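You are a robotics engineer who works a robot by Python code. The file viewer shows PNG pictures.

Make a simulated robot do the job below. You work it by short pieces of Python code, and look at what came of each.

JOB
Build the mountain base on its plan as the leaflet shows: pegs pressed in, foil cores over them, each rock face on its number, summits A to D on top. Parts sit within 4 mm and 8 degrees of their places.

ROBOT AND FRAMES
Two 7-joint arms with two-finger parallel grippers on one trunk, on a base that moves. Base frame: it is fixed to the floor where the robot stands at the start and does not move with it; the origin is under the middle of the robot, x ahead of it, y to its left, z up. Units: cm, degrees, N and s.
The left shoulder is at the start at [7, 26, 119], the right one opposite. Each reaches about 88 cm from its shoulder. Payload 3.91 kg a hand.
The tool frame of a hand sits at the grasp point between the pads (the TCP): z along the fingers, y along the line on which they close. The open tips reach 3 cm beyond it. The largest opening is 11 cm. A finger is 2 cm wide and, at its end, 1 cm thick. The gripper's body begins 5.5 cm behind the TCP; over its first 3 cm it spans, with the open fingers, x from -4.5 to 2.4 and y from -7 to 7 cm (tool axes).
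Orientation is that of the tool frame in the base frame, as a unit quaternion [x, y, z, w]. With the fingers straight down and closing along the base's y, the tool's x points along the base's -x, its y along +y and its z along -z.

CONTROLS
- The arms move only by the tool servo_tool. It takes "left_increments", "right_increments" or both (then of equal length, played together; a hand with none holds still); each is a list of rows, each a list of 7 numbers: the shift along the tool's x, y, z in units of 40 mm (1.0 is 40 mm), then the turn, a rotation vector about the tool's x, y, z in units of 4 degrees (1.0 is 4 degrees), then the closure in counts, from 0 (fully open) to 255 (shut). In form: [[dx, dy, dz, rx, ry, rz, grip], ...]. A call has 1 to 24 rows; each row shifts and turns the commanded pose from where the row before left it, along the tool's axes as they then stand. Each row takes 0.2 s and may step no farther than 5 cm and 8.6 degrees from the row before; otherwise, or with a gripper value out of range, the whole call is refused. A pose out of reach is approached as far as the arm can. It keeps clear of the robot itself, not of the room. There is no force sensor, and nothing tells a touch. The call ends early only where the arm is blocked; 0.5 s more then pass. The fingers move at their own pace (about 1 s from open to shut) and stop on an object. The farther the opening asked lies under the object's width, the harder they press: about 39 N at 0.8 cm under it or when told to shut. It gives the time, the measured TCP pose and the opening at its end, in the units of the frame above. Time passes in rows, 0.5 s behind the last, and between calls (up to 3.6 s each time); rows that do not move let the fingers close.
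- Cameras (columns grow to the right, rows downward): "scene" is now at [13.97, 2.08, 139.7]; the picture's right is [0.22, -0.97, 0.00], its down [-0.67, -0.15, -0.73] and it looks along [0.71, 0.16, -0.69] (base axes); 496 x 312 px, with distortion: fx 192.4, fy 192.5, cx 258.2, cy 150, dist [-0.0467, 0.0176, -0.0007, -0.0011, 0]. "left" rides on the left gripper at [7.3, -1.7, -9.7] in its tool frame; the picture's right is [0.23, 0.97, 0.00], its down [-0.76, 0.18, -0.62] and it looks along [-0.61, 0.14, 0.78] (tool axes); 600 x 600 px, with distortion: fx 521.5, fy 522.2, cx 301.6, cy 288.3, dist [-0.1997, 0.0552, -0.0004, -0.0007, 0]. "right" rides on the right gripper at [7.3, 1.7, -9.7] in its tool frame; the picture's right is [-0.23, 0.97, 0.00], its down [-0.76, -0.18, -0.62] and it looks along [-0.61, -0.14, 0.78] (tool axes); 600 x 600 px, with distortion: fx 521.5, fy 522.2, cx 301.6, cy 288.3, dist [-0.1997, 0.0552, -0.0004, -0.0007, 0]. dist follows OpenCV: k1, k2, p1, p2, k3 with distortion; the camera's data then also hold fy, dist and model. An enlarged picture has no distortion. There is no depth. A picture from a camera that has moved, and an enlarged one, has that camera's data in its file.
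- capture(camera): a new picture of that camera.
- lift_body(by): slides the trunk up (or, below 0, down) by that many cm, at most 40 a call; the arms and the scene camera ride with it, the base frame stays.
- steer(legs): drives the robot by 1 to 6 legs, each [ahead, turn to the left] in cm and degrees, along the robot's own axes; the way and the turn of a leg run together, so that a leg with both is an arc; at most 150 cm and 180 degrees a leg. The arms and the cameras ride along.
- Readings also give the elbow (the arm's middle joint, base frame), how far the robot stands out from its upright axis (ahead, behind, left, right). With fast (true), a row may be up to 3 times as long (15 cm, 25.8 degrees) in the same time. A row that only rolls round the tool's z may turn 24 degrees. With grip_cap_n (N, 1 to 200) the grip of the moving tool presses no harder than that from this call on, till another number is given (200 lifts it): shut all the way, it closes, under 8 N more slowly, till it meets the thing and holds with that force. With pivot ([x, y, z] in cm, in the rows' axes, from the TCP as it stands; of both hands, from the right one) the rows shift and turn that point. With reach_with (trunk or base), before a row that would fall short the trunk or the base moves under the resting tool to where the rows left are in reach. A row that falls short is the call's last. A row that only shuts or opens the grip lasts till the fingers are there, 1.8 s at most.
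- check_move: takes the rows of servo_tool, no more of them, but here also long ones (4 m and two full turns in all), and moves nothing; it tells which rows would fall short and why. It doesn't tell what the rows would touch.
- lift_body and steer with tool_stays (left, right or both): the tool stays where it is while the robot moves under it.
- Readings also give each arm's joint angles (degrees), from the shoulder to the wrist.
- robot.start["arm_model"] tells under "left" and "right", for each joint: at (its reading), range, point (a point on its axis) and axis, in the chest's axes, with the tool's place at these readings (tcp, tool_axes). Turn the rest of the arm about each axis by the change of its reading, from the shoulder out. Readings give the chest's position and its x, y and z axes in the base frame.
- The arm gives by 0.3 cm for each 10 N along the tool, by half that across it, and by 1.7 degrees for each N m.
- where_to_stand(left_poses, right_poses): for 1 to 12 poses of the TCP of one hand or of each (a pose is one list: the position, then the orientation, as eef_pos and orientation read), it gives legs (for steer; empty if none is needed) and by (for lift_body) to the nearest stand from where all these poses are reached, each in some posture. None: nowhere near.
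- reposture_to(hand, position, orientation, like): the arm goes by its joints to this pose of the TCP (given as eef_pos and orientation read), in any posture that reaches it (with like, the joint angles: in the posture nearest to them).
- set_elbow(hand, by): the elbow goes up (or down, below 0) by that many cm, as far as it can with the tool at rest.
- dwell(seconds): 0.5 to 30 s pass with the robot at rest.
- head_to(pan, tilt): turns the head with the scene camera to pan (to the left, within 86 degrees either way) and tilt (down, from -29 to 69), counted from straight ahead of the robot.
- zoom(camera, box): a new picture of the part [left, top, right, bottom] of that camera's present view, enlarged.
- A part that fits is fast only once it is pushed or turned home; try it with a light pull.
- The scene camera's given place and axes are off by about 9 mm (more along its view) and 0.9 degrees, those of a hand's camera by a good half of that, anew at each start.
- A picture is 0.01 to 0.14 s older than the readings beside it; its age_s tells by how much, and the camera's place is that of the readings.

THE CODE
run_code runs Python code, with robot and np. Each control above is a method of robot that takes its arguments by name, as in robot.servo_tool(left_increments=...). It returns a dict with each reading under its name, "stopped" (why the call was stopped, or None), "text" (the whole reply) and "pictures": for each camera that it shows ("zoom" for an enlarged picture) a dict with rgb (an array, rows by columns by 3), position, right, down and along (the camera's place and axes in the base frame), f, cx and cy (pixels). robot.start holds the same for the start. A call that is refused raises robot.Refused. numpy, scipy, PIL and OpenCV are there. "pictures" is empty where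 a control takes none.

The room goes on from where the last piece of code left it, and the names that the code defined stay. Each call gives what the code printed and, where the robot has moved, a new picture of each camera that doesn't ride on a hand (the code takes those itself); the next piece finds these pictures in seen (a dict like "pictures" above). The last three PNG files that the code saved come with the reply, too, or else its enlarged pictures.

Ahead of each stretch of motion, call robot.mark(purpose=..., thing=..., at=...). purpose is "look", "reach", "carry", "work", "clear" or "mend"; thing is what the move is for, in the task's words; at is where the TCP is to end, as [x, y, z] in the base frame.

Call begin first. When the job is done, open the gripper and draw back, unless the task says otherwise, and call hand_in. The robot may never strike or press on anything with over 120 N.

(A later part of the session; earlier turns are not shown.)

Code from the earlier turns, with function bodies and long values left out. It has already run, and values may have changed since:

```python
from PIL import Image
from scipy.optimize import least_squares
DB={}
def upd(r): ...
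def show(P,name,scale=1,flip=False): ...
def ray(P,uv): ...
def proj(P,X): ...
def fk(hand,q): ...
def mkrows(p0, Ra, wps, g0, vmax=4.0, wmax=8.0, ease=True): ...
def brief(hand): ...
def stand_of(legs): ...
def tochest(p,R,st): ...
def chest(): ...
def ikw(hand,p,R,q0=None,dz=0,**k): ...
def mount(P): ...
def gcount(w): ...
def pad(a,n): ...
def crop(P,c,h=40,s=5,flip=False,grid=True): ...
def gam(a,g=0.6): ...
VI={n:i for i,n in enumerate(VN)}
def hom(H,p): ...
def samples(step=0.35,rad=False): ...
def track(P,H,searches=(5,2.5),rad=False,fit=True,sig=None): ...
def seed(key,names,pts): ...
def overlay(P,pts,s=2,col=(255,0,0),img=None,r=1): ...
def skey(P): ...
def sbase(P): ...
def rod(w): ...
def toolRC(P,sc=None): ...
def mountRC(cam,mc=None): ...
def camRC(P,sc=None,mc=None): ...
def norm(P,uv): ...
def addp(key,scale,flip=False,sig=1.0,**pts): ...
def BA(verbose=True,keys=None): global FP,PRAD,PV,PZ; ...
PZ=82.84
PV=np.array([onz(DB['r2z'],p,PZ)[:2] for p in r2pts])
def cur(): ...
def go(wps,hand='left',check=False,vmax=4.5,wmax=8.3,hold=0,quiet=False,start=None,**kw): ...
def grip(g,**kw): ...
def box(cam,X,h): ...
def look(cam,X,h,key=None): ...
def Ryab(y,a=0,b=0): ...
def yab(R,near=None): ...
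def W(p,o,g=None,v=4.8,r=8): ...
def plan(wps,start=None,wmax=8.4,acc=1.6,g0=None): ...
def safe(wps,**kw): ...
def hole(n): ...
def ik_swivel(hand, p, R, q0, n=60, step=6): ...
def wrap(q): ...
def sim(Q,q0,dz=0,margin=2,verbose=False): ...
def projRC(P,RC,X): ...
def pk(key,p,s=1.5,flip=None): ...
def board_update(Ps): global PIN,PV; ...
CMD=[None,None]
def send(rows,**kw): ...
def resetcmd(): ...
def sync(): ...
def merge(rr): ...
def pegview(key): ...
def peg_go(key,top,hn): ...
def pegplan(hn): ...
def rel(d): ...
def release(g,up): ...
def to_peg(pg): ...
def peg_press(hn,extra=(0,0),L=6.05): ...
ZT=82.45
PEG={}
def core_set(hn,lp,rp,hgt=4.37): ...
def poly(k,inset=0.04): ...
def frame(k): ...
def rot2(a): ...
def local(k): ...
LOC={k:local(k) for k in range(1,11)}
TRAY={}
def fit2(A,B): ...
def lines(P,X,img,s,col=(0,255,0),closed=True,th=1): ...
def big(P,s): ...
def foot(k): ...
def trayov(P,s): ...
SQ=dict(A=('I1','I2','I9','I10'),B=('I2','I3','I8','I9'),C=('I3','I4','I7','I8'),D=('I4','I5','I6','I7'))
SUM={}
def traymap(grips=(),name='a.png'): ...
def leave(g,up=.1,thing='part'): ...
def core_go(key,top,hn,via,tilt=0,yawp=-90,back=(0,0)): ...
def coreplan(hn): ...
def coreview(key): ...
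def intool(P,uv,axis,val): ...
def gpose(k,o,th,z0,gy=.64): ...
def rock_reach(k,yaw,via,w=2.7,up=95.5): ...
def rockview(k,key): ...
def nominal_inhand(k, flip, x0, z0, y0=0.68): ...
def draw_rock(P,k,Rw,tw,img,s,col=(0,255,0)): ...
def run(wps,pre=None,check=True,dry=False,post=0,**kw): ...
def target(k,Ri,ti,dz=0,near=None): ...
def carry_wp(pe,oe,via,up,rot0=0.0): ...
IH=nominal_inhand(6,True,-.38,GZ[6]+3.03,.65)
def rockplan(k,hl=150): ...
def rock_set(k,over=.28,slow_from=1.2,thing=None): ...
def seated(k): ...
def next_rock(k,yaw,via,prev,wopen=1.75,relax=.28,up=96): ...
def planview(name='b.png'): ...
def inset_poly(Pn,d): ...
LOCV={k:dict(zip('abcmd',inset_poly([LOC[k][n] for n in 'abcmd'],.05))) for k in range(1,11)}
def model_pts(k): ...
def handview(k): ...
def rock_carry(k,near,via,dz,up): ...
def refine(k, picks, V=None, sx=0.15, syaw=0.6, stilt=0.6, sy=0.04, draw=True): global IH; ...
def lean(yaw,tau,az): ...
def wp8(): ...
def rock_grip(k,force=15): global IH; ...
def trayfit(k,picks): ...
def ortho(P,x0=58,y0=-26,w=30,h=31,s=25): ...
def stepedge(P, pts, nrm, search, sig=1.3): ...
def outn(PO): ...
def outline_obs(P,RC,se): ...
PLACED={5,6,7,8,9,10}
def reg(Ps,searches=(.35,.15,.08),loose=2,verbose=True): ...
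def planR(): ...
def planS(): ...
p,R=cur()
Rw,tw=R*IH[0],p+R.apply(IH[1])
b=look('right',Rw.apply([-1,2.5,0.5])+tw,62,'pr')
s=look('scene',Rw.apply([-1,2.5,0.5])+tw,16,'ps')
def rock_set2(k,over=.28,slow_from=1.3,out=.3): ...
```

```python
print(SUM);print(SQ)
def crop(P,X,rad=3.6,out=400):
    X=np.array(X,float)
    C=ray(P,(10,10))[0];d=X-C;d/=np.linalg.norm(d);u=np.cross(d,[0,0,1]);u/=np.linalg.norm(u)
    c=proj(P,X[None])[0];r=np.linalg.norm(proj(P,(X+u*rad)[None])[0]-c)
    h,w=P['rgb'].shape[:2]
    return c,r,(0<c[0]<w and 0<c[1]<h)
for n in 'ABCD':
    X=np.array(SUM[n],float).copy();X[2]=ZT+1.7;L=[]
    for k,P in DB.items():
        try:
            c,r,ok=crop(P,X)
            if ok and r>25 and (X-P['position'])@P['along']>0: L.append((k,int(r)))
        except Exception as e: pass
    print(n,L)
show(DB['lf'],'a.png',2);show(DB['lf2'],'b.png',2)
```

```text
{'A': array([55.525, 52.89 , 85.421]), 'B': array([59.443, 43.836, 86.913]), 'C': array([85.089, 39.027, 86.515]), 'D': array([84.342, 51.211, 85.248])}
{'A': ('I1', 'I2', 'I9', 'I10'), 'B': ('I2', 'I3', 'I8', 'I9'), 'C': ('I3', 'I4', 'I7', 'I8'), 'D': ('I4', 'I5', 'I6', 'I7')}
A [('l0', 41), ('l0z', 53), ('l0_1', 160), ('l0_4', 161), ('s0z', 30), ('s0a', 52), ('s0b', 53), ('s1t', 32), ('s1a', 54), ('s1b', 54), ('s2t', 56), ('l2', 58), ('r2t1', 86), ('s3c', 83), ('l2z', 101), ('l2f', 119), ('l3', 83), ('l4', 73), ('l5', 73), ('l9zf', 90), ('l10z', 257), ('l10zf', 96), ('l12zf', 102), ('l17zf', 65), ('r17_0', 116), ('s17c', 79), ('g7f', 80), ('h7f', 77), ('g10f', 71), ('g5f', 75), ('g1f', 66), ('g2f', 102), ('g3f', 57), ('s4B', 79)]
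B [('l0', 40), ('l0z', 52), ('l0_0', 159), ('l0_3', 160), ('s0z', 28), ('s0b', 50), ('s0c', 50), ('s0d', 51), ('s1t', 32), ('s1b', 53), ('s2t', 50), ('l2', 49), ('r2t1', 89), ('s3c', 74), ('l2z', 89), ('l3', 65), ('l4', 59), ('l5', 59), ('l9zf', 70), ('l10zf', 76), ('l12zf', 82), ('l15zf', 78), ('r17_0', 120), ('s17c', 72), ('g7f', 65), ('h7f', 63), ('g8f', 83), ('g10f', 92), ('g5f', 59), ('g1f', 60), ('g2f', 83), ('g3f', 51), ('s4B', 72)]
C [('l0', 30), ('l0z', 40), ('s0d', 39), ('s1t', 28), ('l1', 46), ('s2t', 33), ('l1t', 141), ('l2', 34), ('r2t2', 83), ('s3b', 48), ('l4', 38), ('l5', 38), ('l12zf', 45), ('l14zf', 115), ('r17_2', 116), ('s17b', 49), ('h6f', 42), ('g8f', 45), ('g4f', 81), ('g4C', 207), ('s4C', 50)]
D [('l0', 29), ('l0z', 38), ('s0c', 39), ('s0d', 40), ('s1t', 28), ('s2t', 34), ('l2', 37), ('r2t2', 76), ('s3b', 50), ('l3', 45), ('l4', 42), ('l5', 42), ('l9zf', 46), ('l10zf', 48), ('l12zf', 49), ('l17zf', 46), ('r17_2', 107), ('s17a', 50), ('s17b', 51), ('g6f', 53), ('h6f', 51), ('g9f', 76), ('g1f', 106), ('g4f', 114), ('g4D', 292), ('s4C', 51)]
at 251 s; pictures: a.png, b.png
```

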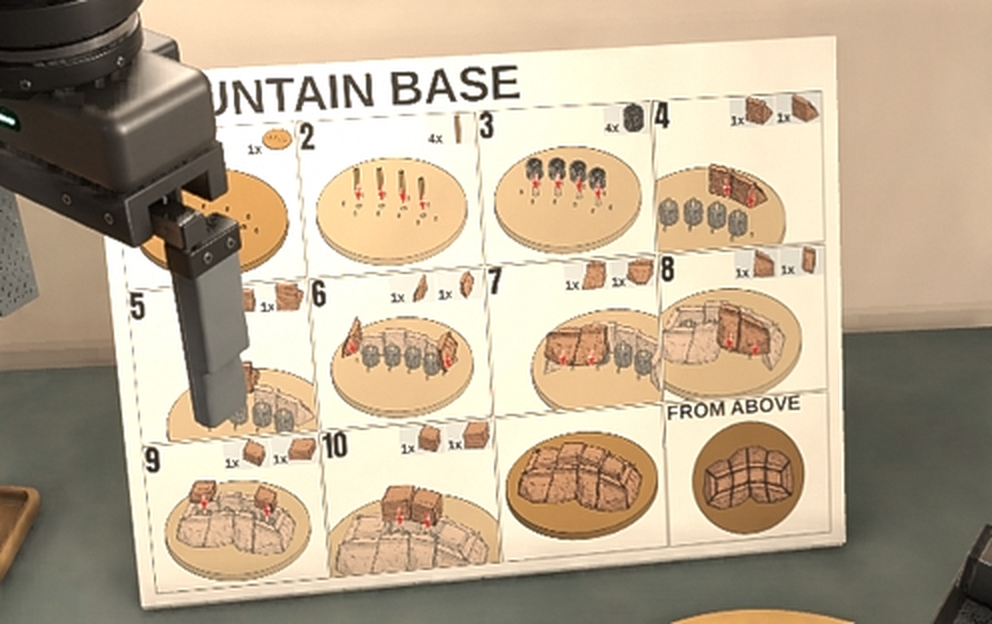

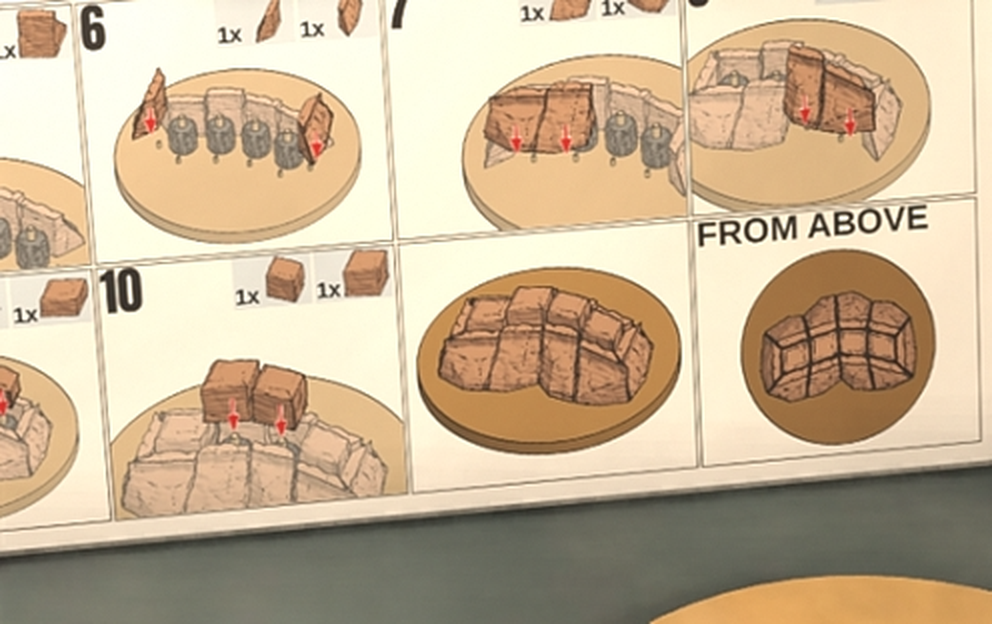

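```python
import cv2
from PIL import ImageDraw
class VC:
    def __init__(s,P,X,rad=3.8,out=400):
        s.P=P;s.X=np.array(X,float);s.C=ray(P,(10,10))[0];d=s.X-s.C;s.D=np.linalg.norm(d);s.d=d/s.D
        u=np.cross(s.d,[0,0,1.]);s.u=u/np.linalg.norm(u);s.v=np.cross(s.d,s.u);s.k=2*rad/out;s.n=out
        j,i=np.mgrid[:out,:out];Y=s.X+((i-out/2)*s.k)[...,None]*s.u+((j-out/2)*s.k)[...,None]*s.v
        uv=proj(P,Y.reshape(-1,3)).reshape(out,out,2).astype(np.float32)
        s.img=cv2.remap(np.ascontiguousarray(P['rgb']),uv[...,0],uv[...,1],cv2.INTER_CUBIC)
    def ray(s,uv):
        Y=s.X+(uv[0]-s.n/2)*s.k*s.u+(uv[1]-s.n/2)*s.k*s.v;d=Y-s.C;return s.C,d/np.linalg.norm(d)
    def proj(s,Y):
        Y=np.atleast_2d(Y)-s.C;t=s.D/(Y@s.d);return np.c_[(Y@s.u)*t/s.k+s.n/2,(Y@s.v)*t/s.k+s.n/2]
    def onz(s,uv,z):
        C,d=s.ray(uv);return C+d*(z-C[2])/d[2]
VCS={}
def sheet(n,keys,name,draw=None,cols=3,out=400,rad=3.8,X=None,gain=True):
    if X is None: X=np.array(SUM[n],float).copy();X[2]=(ZT+X[2])/2
    rows=int(np.ceil(len(keys)/cols));S=np.zeros((rows*out,cols*out,3),np.uint8);vs=[]
    for i,k in enumerate(keys):
        v=VC(DB[k],X,rad,out);vs.append(v);im=v.img.copy()
        if gain: im=np.clip(im*(215./np.percentile(im.max(2),99)),0,255).astype(np.uint8)
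        if draw: draw(v,im)
        cv2.putText(im,'%s az%d el%d'%(k,np.degrees(np.arctan2(v.d[1],v.d[0])),np.degrees(np.arcsin(-v.d[2]))),(4,16),0,.5,(255,255,0),1,cv2.LINE_AA)
        S[i//cols*out:(i//cols+1)*out,i%cols*out:(i%cols+1)*out]=im
    VCS[name]=(vs,cols,out);Image.fromarray(S).save(name)
def sp(name,uv):
    vs,cols,out=VCS[name];i=int(uv[1]//out)*cols+int(uv[0]//out);return vs[i],(uv[0]%out,uv[1]%out)
sheet('A',['l0_1','l10z','l2z','l4','r17_0','s17c','g2f','g7f','l12zf'],'a.png')
sheet('D',['g4f','g1f','g9f','r17_2','r2t2','s17b','s0c','g6f','l10zf'],'b.png')
```

```text
at 251 s; pictures: a.png, b.png
```

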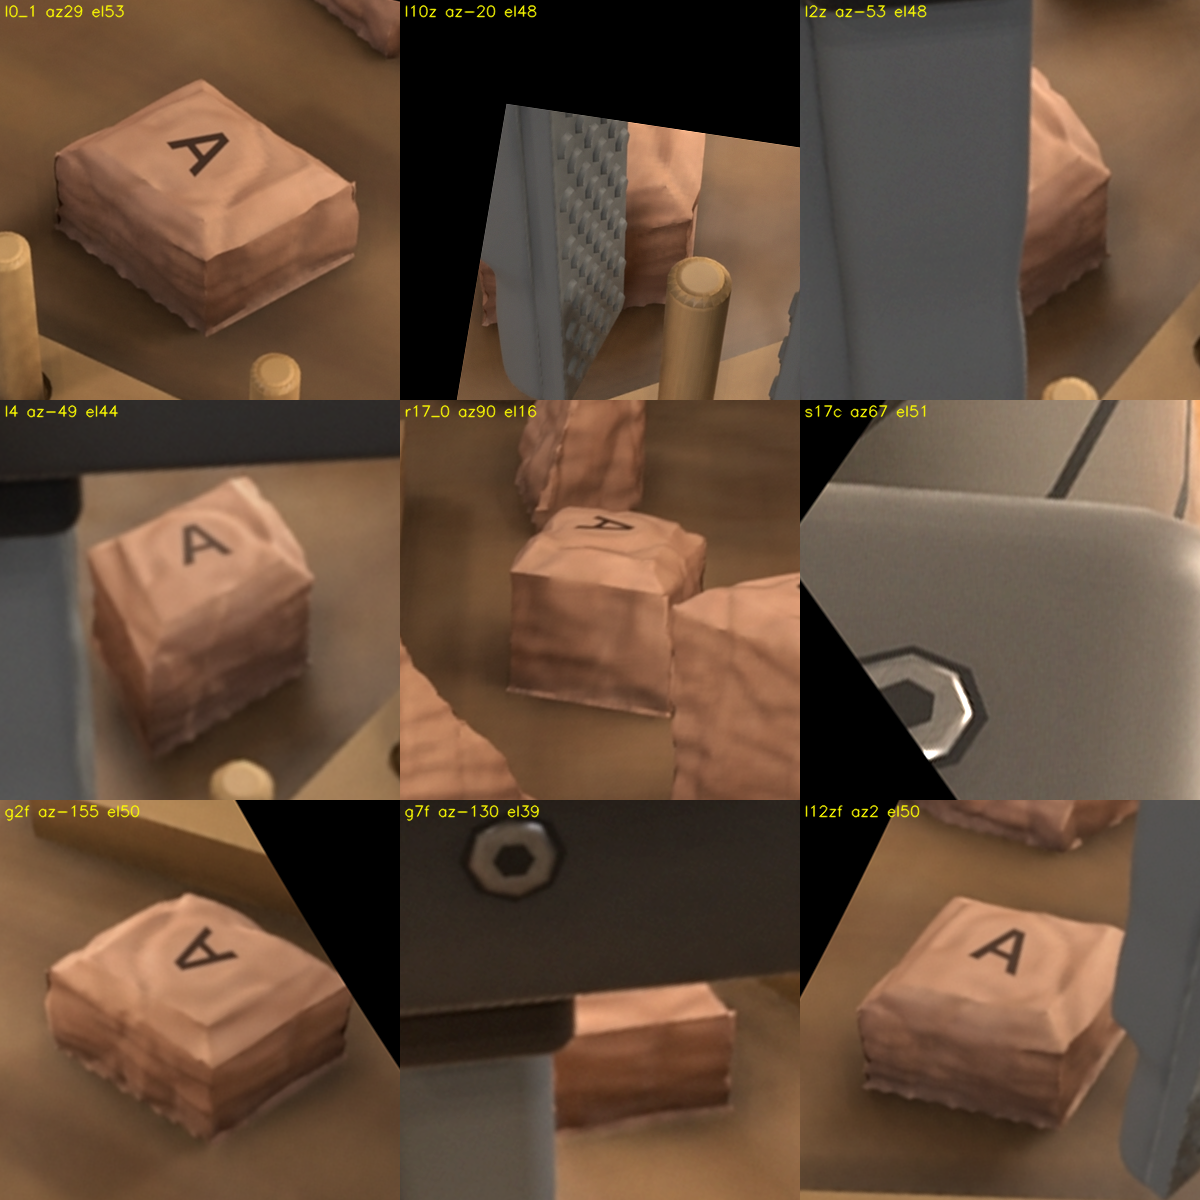

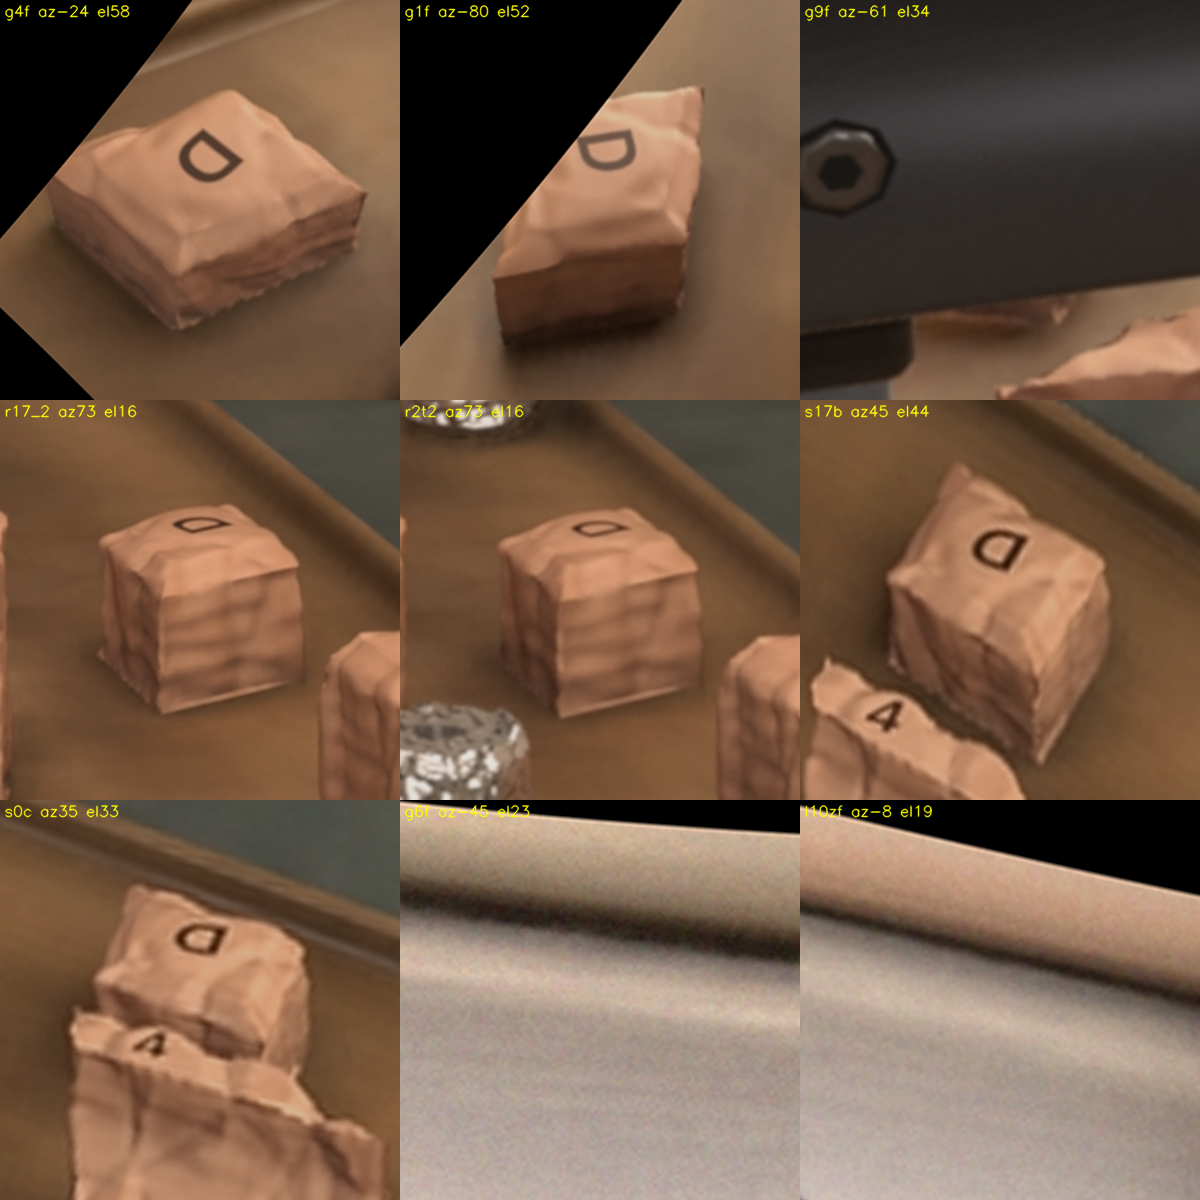

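```python
reg(planS());reg(planR())
def V3(n,z=0): return np.r_[PV[VI[n]],PZ+z]
def unwrap(P,n1,n2,off=.05,ext=1.2,z0=2.5,z1=7.5,s=80):
    a,b=V3(n1),V3(n2);t=(b-a)/np.linalg.norm(b-a);L=np.linalg.norm(b-a);nr=np.array([t[1],-t[0],0])
    w=int((L+2*ext)*s);h=int((z1-z0)*s);j,i=np.mgrid[:h,:w]
    Y=a+nr*off+(i/s-ext)[...,None]*t+(z1-j/s)[...,None]*np.array([0,0,1.])
    uv=proj(P,Y.reshape(-1,3)).reshape(h,w,2).astype(np.float32);im=cv2.remap(np.ascontiguousarray(P['rgb']),uv[...,0],uv[...,1],cv2.INTER_CUBIC)
    for z in np.arange(4,7.1,.5):
        y=int((z1-z)*s)
        for x in range(0,w,16): cv2.line(im,(x,y),(x+3,y),(0,255,0) if z%1==0 else (0,160,255),1)
        cv2.putText(im,'%.1f'%z,(2,y-2),0,.4,(255,255,0),1,cv2.LINE_AA)
    for x in (ext*s,(ext+L)*s): cv2.line(im,(int(x),0),(int(x),h),(255,255,0),1)
    cv2.putText(im,'%s %s-%s'%(P['cam'],n1,n2),(100,16),0,.5,(255,255,0),1,cv2.LINE_AA)
    return im
def grid(ims,cols,name):
    h=max(i.shape[0] for i in ims);w=max(i.shape[1] for i in ims);rows=-(-len(ims)//cols);S=np.zeros((rows*h,cols*w,3),np.uint8)
    for k,i in enumerate(ims): S[k//cols*h:k//cols*h+i.shape[0],k%cols*w:k%cols*w+i.shape[1]]=i
    Image.fromarray(S).save(name)
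sA=look('scene',hole('A')+[1,-1,4.5],20,'sA');rA=look('right',hole('A')+[1,-1,4.5],48,'rA')
show(sA,'a.png',2);show(rA,'b.png',2)
print({n:PV[VI[n]].round(2) for n in VI if n[0] in 'IH'})
grid([unwrap(P,a,b) for a,b in (('I1','I2'),('I9','I10'),('I10','I1')) for P in (sA,rA)],2,'c.png')
```

```text
reg scene n 157 / 157 rms 0.1 [ 0.01  0.01 -0.01] [ 0.06  0.01 -0.03]
reg right n 116 / 116 rms 0.18 [0.01 0.06 0.03] [-0.01  0.02 -0.03]
{'I1': array([66.96, -3.7 ]), 'I2': array([69.15, -7.21]), 'I3': array([ 71.24, -10.73]), 'I4': array([ 72.  , -14.67]), 'I5': array([ 71.8 , -18.92]), 'I6': array([ 75.33, -17.86]), 'I7': array([ 75.52, -13.63]), 'I8': array([74.77, -9.7 ]), 'I9': array([72.67, -6.16]), 'I10': array([70.49, -2.65]), 'HA': array([69.81, -4.93]), 'HB': array([71.96, -8.45]), 'HC': array([ 73.38, -12.19]), 'HD': array([ 73.66, -16.26])}
at 251 s; pictures: a.png, b.png, c.png
```

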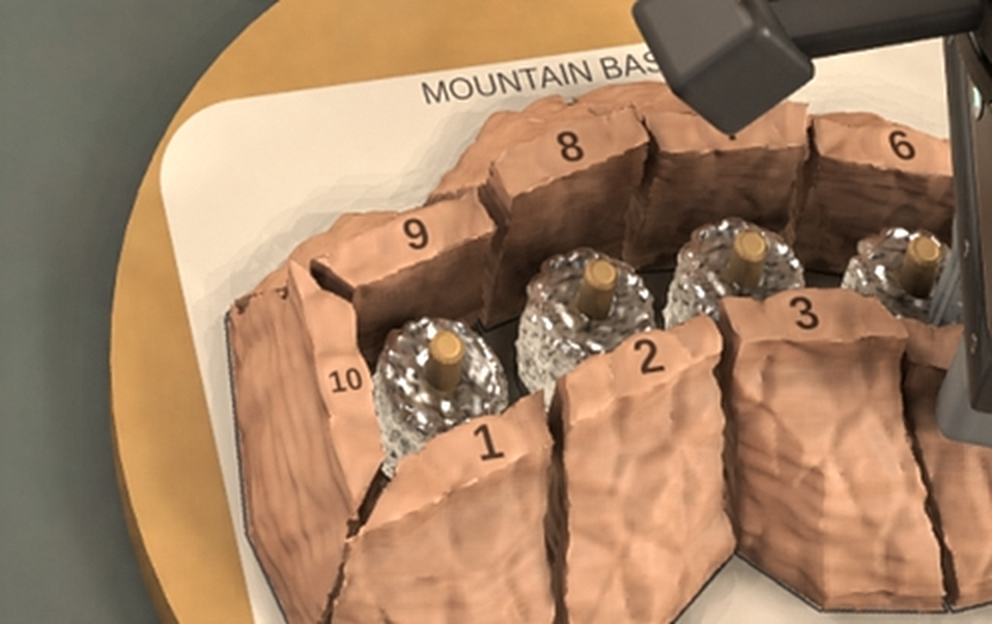

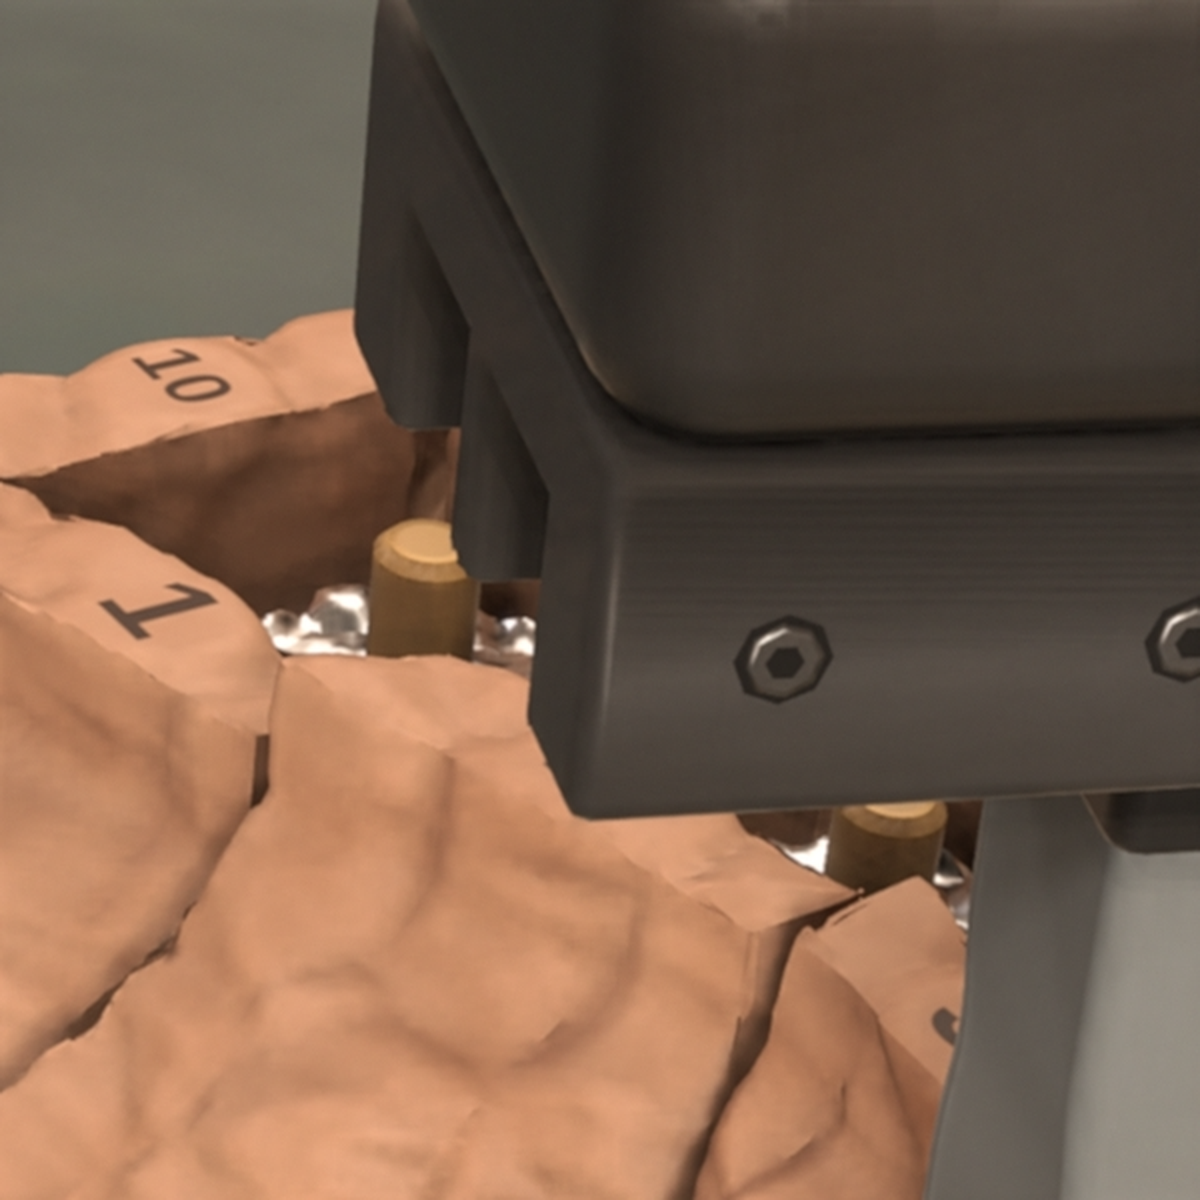

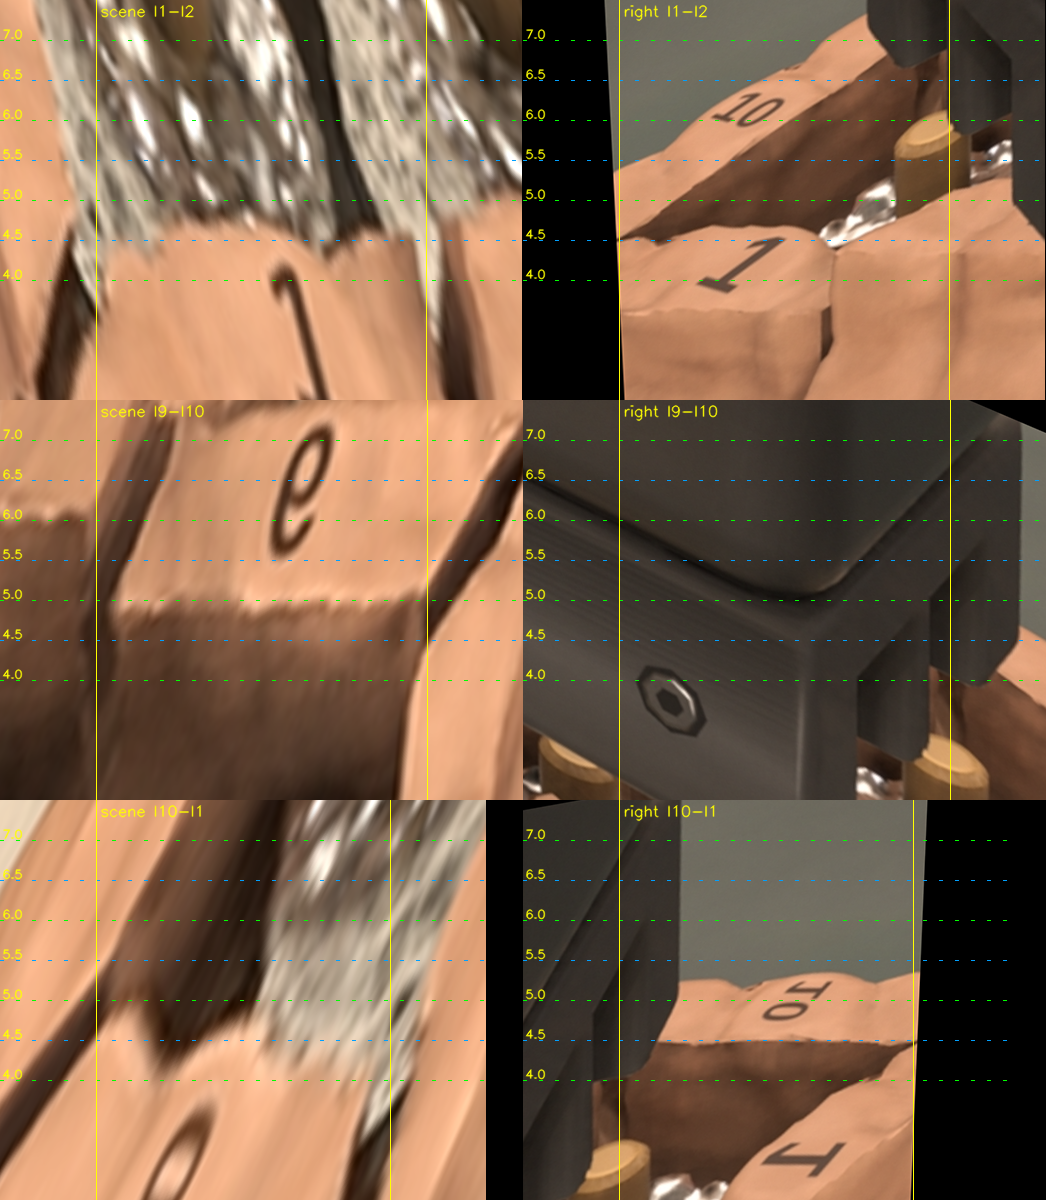

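```python
def sframe(n):
    t=PV[VI['I10']]-PV[VI['I1']]+PV[VI['I6']]-PV[VI['I5']]+PV[VI['I8']]-PV[VI['I3']]
    return PV[[VI[v] for v in SQ[n]]].mean(0),np.degrees(np.arctan2(t[1],t[0]))-90
SL={n:np.array([rot2(-sframe(n)[1])@(PV[VI[v]]-sframe(n)[0]) for v in SQ[n]]) for n in 'ABCD'}
for n in 'ABCD': print(n,sframe(n),SL[n].round(2).tolist(),'hole off',(hole(n)[:2]-sframe(n)[0]).round(2),'peg',PEG[n])
def sfoot(n,ix,iy):
    # corners with the end faces set in by ix and the long faces by iy
    a,b,c,d=SL[n];e1=(b-a+c-d)/2;e2=(d-a+c-b)/2;l1,l2=np.linalg.norm(e1),np.linalg.norm(e2);sn=abs(e1[0]*e2[1]-e1[1]*e2[0])/l1/l2
    e1=e1/l1*(l1/2-ix/sn);e2=e2/l2*(l2/2-iy/sn)
    return np.array([-e1-e2,e1-e2,e1+e2,-e1+e2])
SM={}
def sbox(n,m=None):
    ix,iy,hw=m if m is not None else SM[n];F=sfoot(n,ix,iy);return np.r_[np.c_[F,np.zeros(4)],np.c_[F,np.full(4,hw)]]
def sdraw(pr,B,im,col=(0,255,0)):
    q=pr(B)
    for i,j in [(0,1),(1,2),(2,3),(3,0),(4,5),(5,6),(6,7),(7,4),(0,4),(1,5),(2,6),(3,7)]:
        cv2.line(im,tuple((q[i]*16).round().astype(int).tolist()),tuple((q[j]*16).round().astype(int).tolist()),col if max(i,j)<4 else (0,255,255),1,cv2.LINE_AA,4)
    for i in range(4): cv2.putText(im,'abcd'[i],tuple((q[i]+[3,14]).astype(int).tolist()),0,.5,col,1,cv2.LINE_AA)
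def stray(n): o,th=TRAY[n];B=sbox(n);return np.c_[B[:,:2]@rot2(th).T+o,B[:,2]+ZT]
def sfit(n,name,bot,top,up,hw=2.3):
    ob=[(sp(name,p),0) for p in bot]+[(sp(name,p),4) for p in top]
    def pts(x): B=sbox(n,x[3:6]);return np.c_[B[:,:2]@rot2(x[2]).T+x[:2],B[:,2]+ZT]
    x=np.r_[SUM[n][:2],up-90,.1,.1,hw]
    for it in range(2):
        Q=pts(x);ids=[o+int(np.argmin(np.linalg.norm(v.proj(Q[o:o+4])-uv,axis=1))) for (v,uv),o in ob]
        f=lambda x:np.concatenate([(v.proj(pts(x)[i])[0]-uv)*v.k for ((v,uv),o),i in zip(ob,ids)])
        s=least_squares(f,x,loss='soft_l1',f_scale=.1);x=s.x
    TRAY[n]=(x[:2],x[2]);SM[n]=x[3:6];print(n,x.round(2),''.join('abcdABCD'[i] for i in ids),np.linalg.norm(f(x).reshape(-1,2),axis=1).round(2))
sheet('A',['l0_1','l10z','l2z','l4','r17_0','s17c','g2f','g7f','l12zf'],'a.png')
sfit('A','a.png',[(57,228),(207,335),(355,255),(153,757),(308,672),(508,690),(670,716),(212,1140),(345,1055),(731,1108),(863,1090),(1060,1127)],[(55,157),(208,262),(356,183),(512,573),(668,597),(214,1070),(47,978),(735,1013),(858,1013),(1062,1052)],-20)
sheet('D',['g4f','g1f','g9f','r17_2','r2t2','s17b','s0c','g6f','l10zf'],'b.png')
sfit('D','b.png',[(178,329),(357,247),(53,222),(504,345),(683,305),(163,713),(302,682),(100,657),(1042,764),(891,662)],[(366,195),(178,277),(494,277),(688,240),(703,88),(162,598),(297,568),(102,540),(890,578),(1105,563),(960,465)],-160)
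sheet('A',['l0_1','l4','r17_0','g2f','g7f','l12zf'],'a.png',lambda v,im:sdraw(v.proj,stray('A'),im))
sheet('D',['g4f','g1f','r17_2','s17b','s0c','g4D'],'b.png',lambda v,im:sdraw(v.proj,stray('D'),im))
```

```text
A (array([69.818, -4.931]), np.float64(-73.39195363305119)) [[-1.99, -2.39], [1.99, -1.29], [2.0, 2.38], [-2.0, 1.29]] hole off [-0.  0.] peg [-0.063  0.036  4.486]
B (array([71.958, -8.45 ]), np.float64(-73.39195363305119)) [[-1.99, -2.34], [1.98, -1.34], [2.0, 2.33], [-1.99, 1.34]] hole off [-0.  0.] peg [0.008 0.015 4.474]
C (array([ 73.381, -12.182]), np.float64(-73.39195363305119)) [[-2.0, -1.63], [1.99, -2.04], [2.0, 1.63], [-1.99, 2.04]] hole off [ 0. -0.] peg [-0.038  0.054  4.454]
D (array([ 73.66, -16.27]), np.float64(-73.39195363305119)) [[-2.01, -1.14], [2.01, -2.54], [2.0, 1.15], [-2.0, 2.53]] hole off [-0.    0.01] peg [-0.013  0.082  4.534]
A [  55.63   52.89 -115.91    0.16    0.16    2.3 ] abcabbcdaaabABCBCDCAAB [0.06 0.02 0.13 0.04 0.18 0.06 0.07 0.07 0.11 0.06 0.11 0.11 0.06 0.06 0.04 0.12 0.04 0.04 0.11 0.07 0.14 0.04]
D [  84.28   51.18 -247.84    0.19    0.14    2.26] cdbbcdacdcDCBCDDACCAB [0.04 0.17 0.14 0.08 0.12 0.08 0.03 0.1  0.06 0.04 0.09 0.07 0.07 0.05 0.15 0.04 0.09 0.18 0.04 0.09 0.04]
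at 251 s; pictures: a.png, b.png
```

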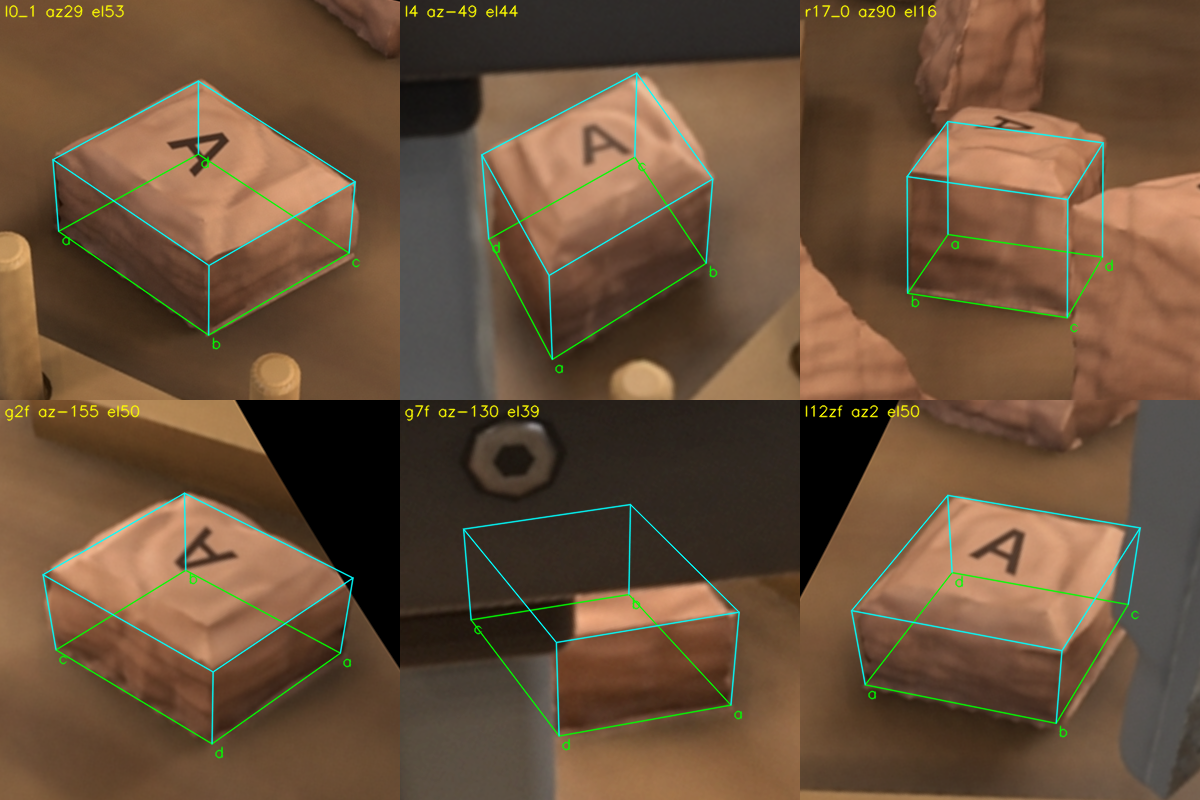

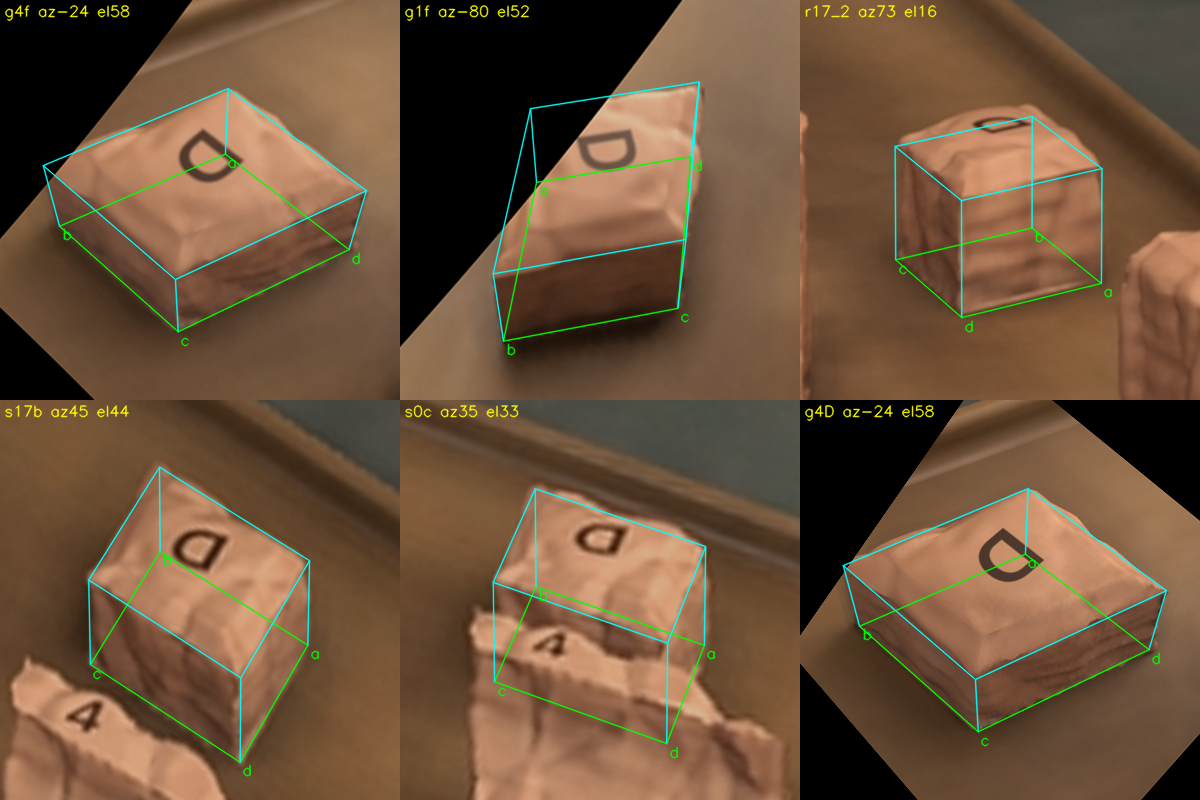

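```python
sheet('B',['l0_0','l2z','l4','r17_0','r2t1','s4B','g2f','g8f','g10f'],'a.png',rad=4.2)
sheet('C',['l1t','l14zf','g4C','r17_2','s17b','s4C','s0d','g8f','l0z'],'b.png',rad=4.2)
```

```text
at 251 s; pictures: a.png, b.png
```

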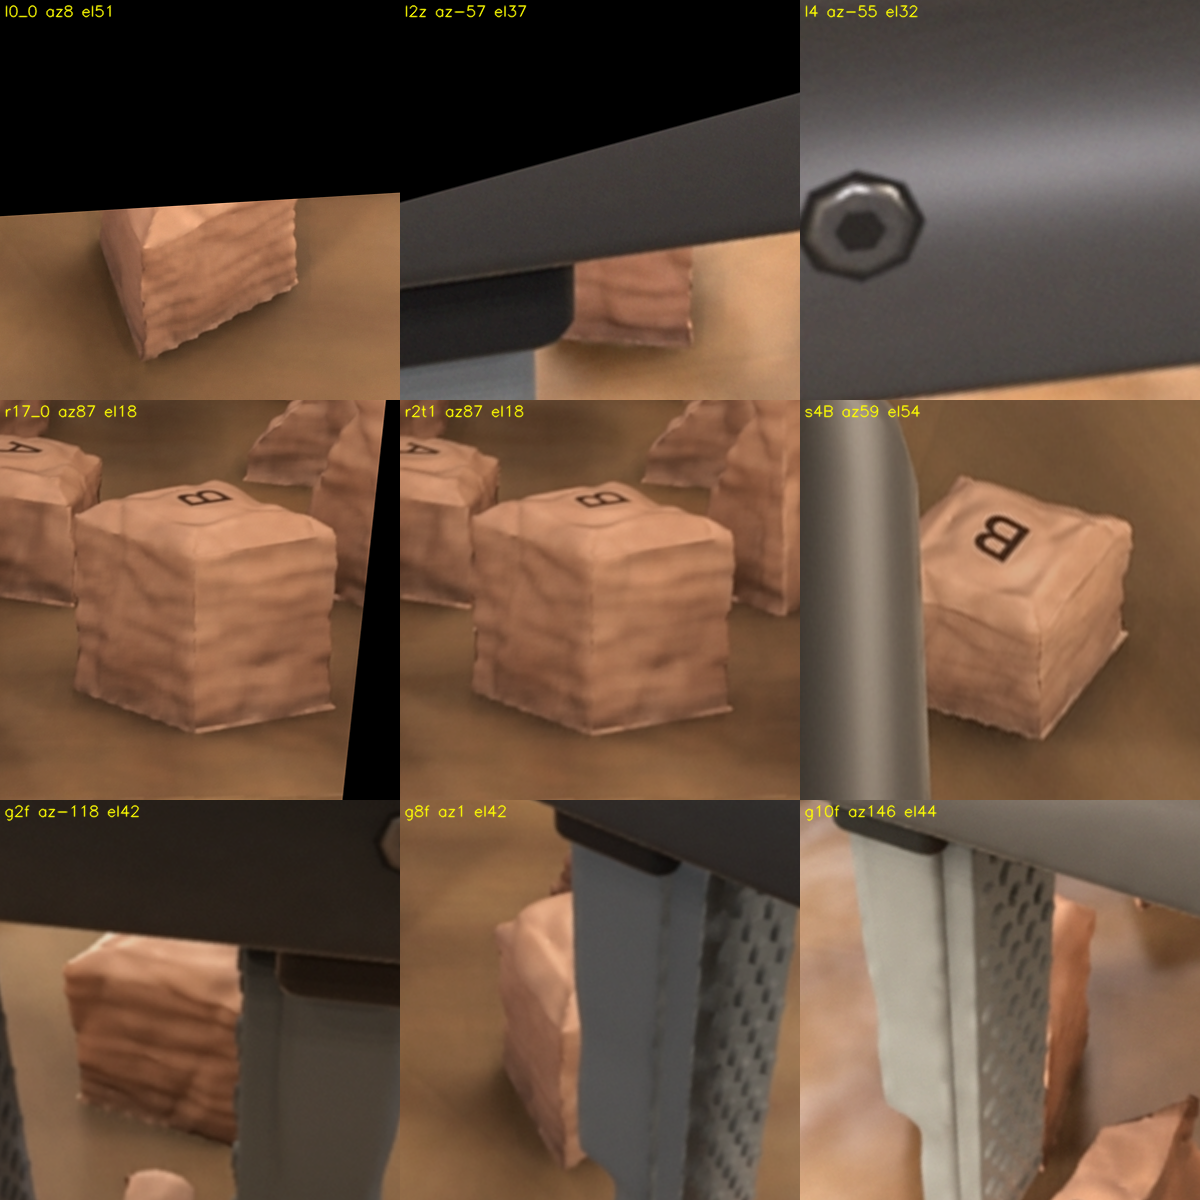

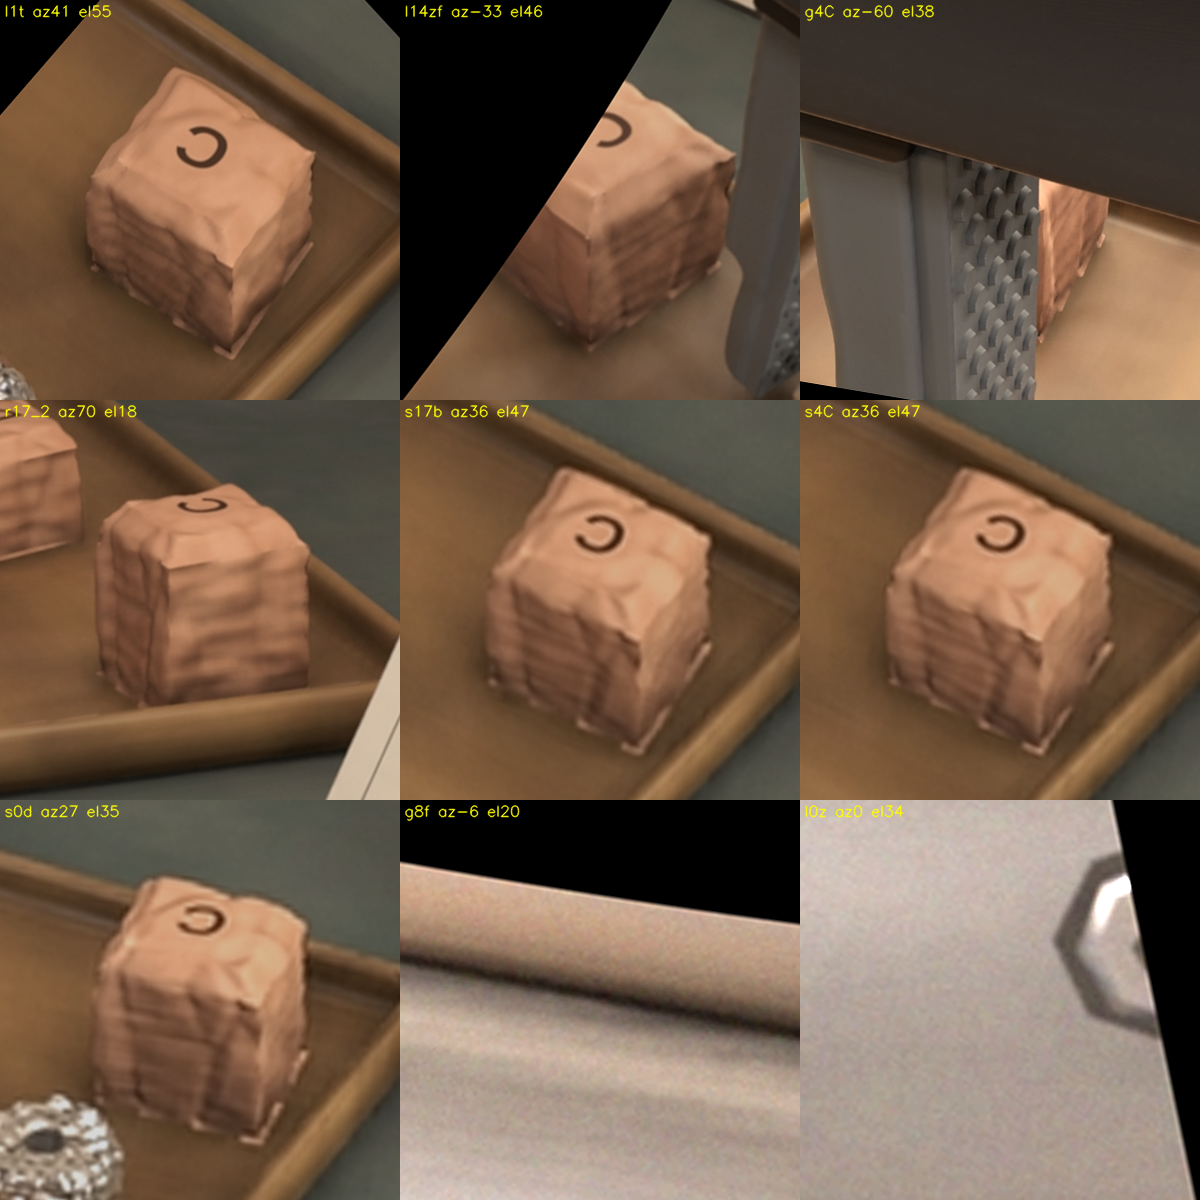

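```python
sfit('B','a.png',[(146,360),(297,284),(692,346),(76,690),(196,733),(334,707),(1042,740),(1128,633),(78,1098)],[(144,249),(76,514),(196,557),(334,535),(1042,625),(1131,522),(962,477),(66,965)],205,3.8)
sfit('C','b.png',[(92,268),(232,359),(313,245),(590,351),(721,264),(98,675),(490,683),(640,754),(712,645),(262,1144)],[(233,268),(315,153),(176,68),(588,236),(735,158),(168,568),(308,547),(640,642),(710,537),(563,467)],193,3.4)
sheet('B',['l0_0','r17_0','s4B','g2f','l2z','s0b'],'a.png',lambda v,im:sdraw(v.proj,stray('B'),im),rad=4.2)
sheet('C',['l1t','l14zf','r17_2','s17b','s0d','g4C'],'b.png',lambda v,im:sdraw(v.proj,stray('C'),im),rad=4.2)
```

```text
B [ 59.5   43.86 116.5    0.17   0.19   3.86] cdccdadaaCCDADABA [0.04 0.04 0.09 0.03 0.05 0.07 0.09 0.08 0.05 0.01 0.08 0.04 0.03 0.12 0.02 0.05 0.14]
C [ 85.07  38.95 100.29   0.15   0.16   3.49] cdacdccdadDABCDDADAB [0.03 0.06 0.08 0.06 0.06 0.09 0.07 0.03 0.09 0.05 0.02 0.07 0.1  0.05 0.16 0.1  0.02 0.06 0.07 0.04]
at 251 s; pictures: a.png, b.png
```

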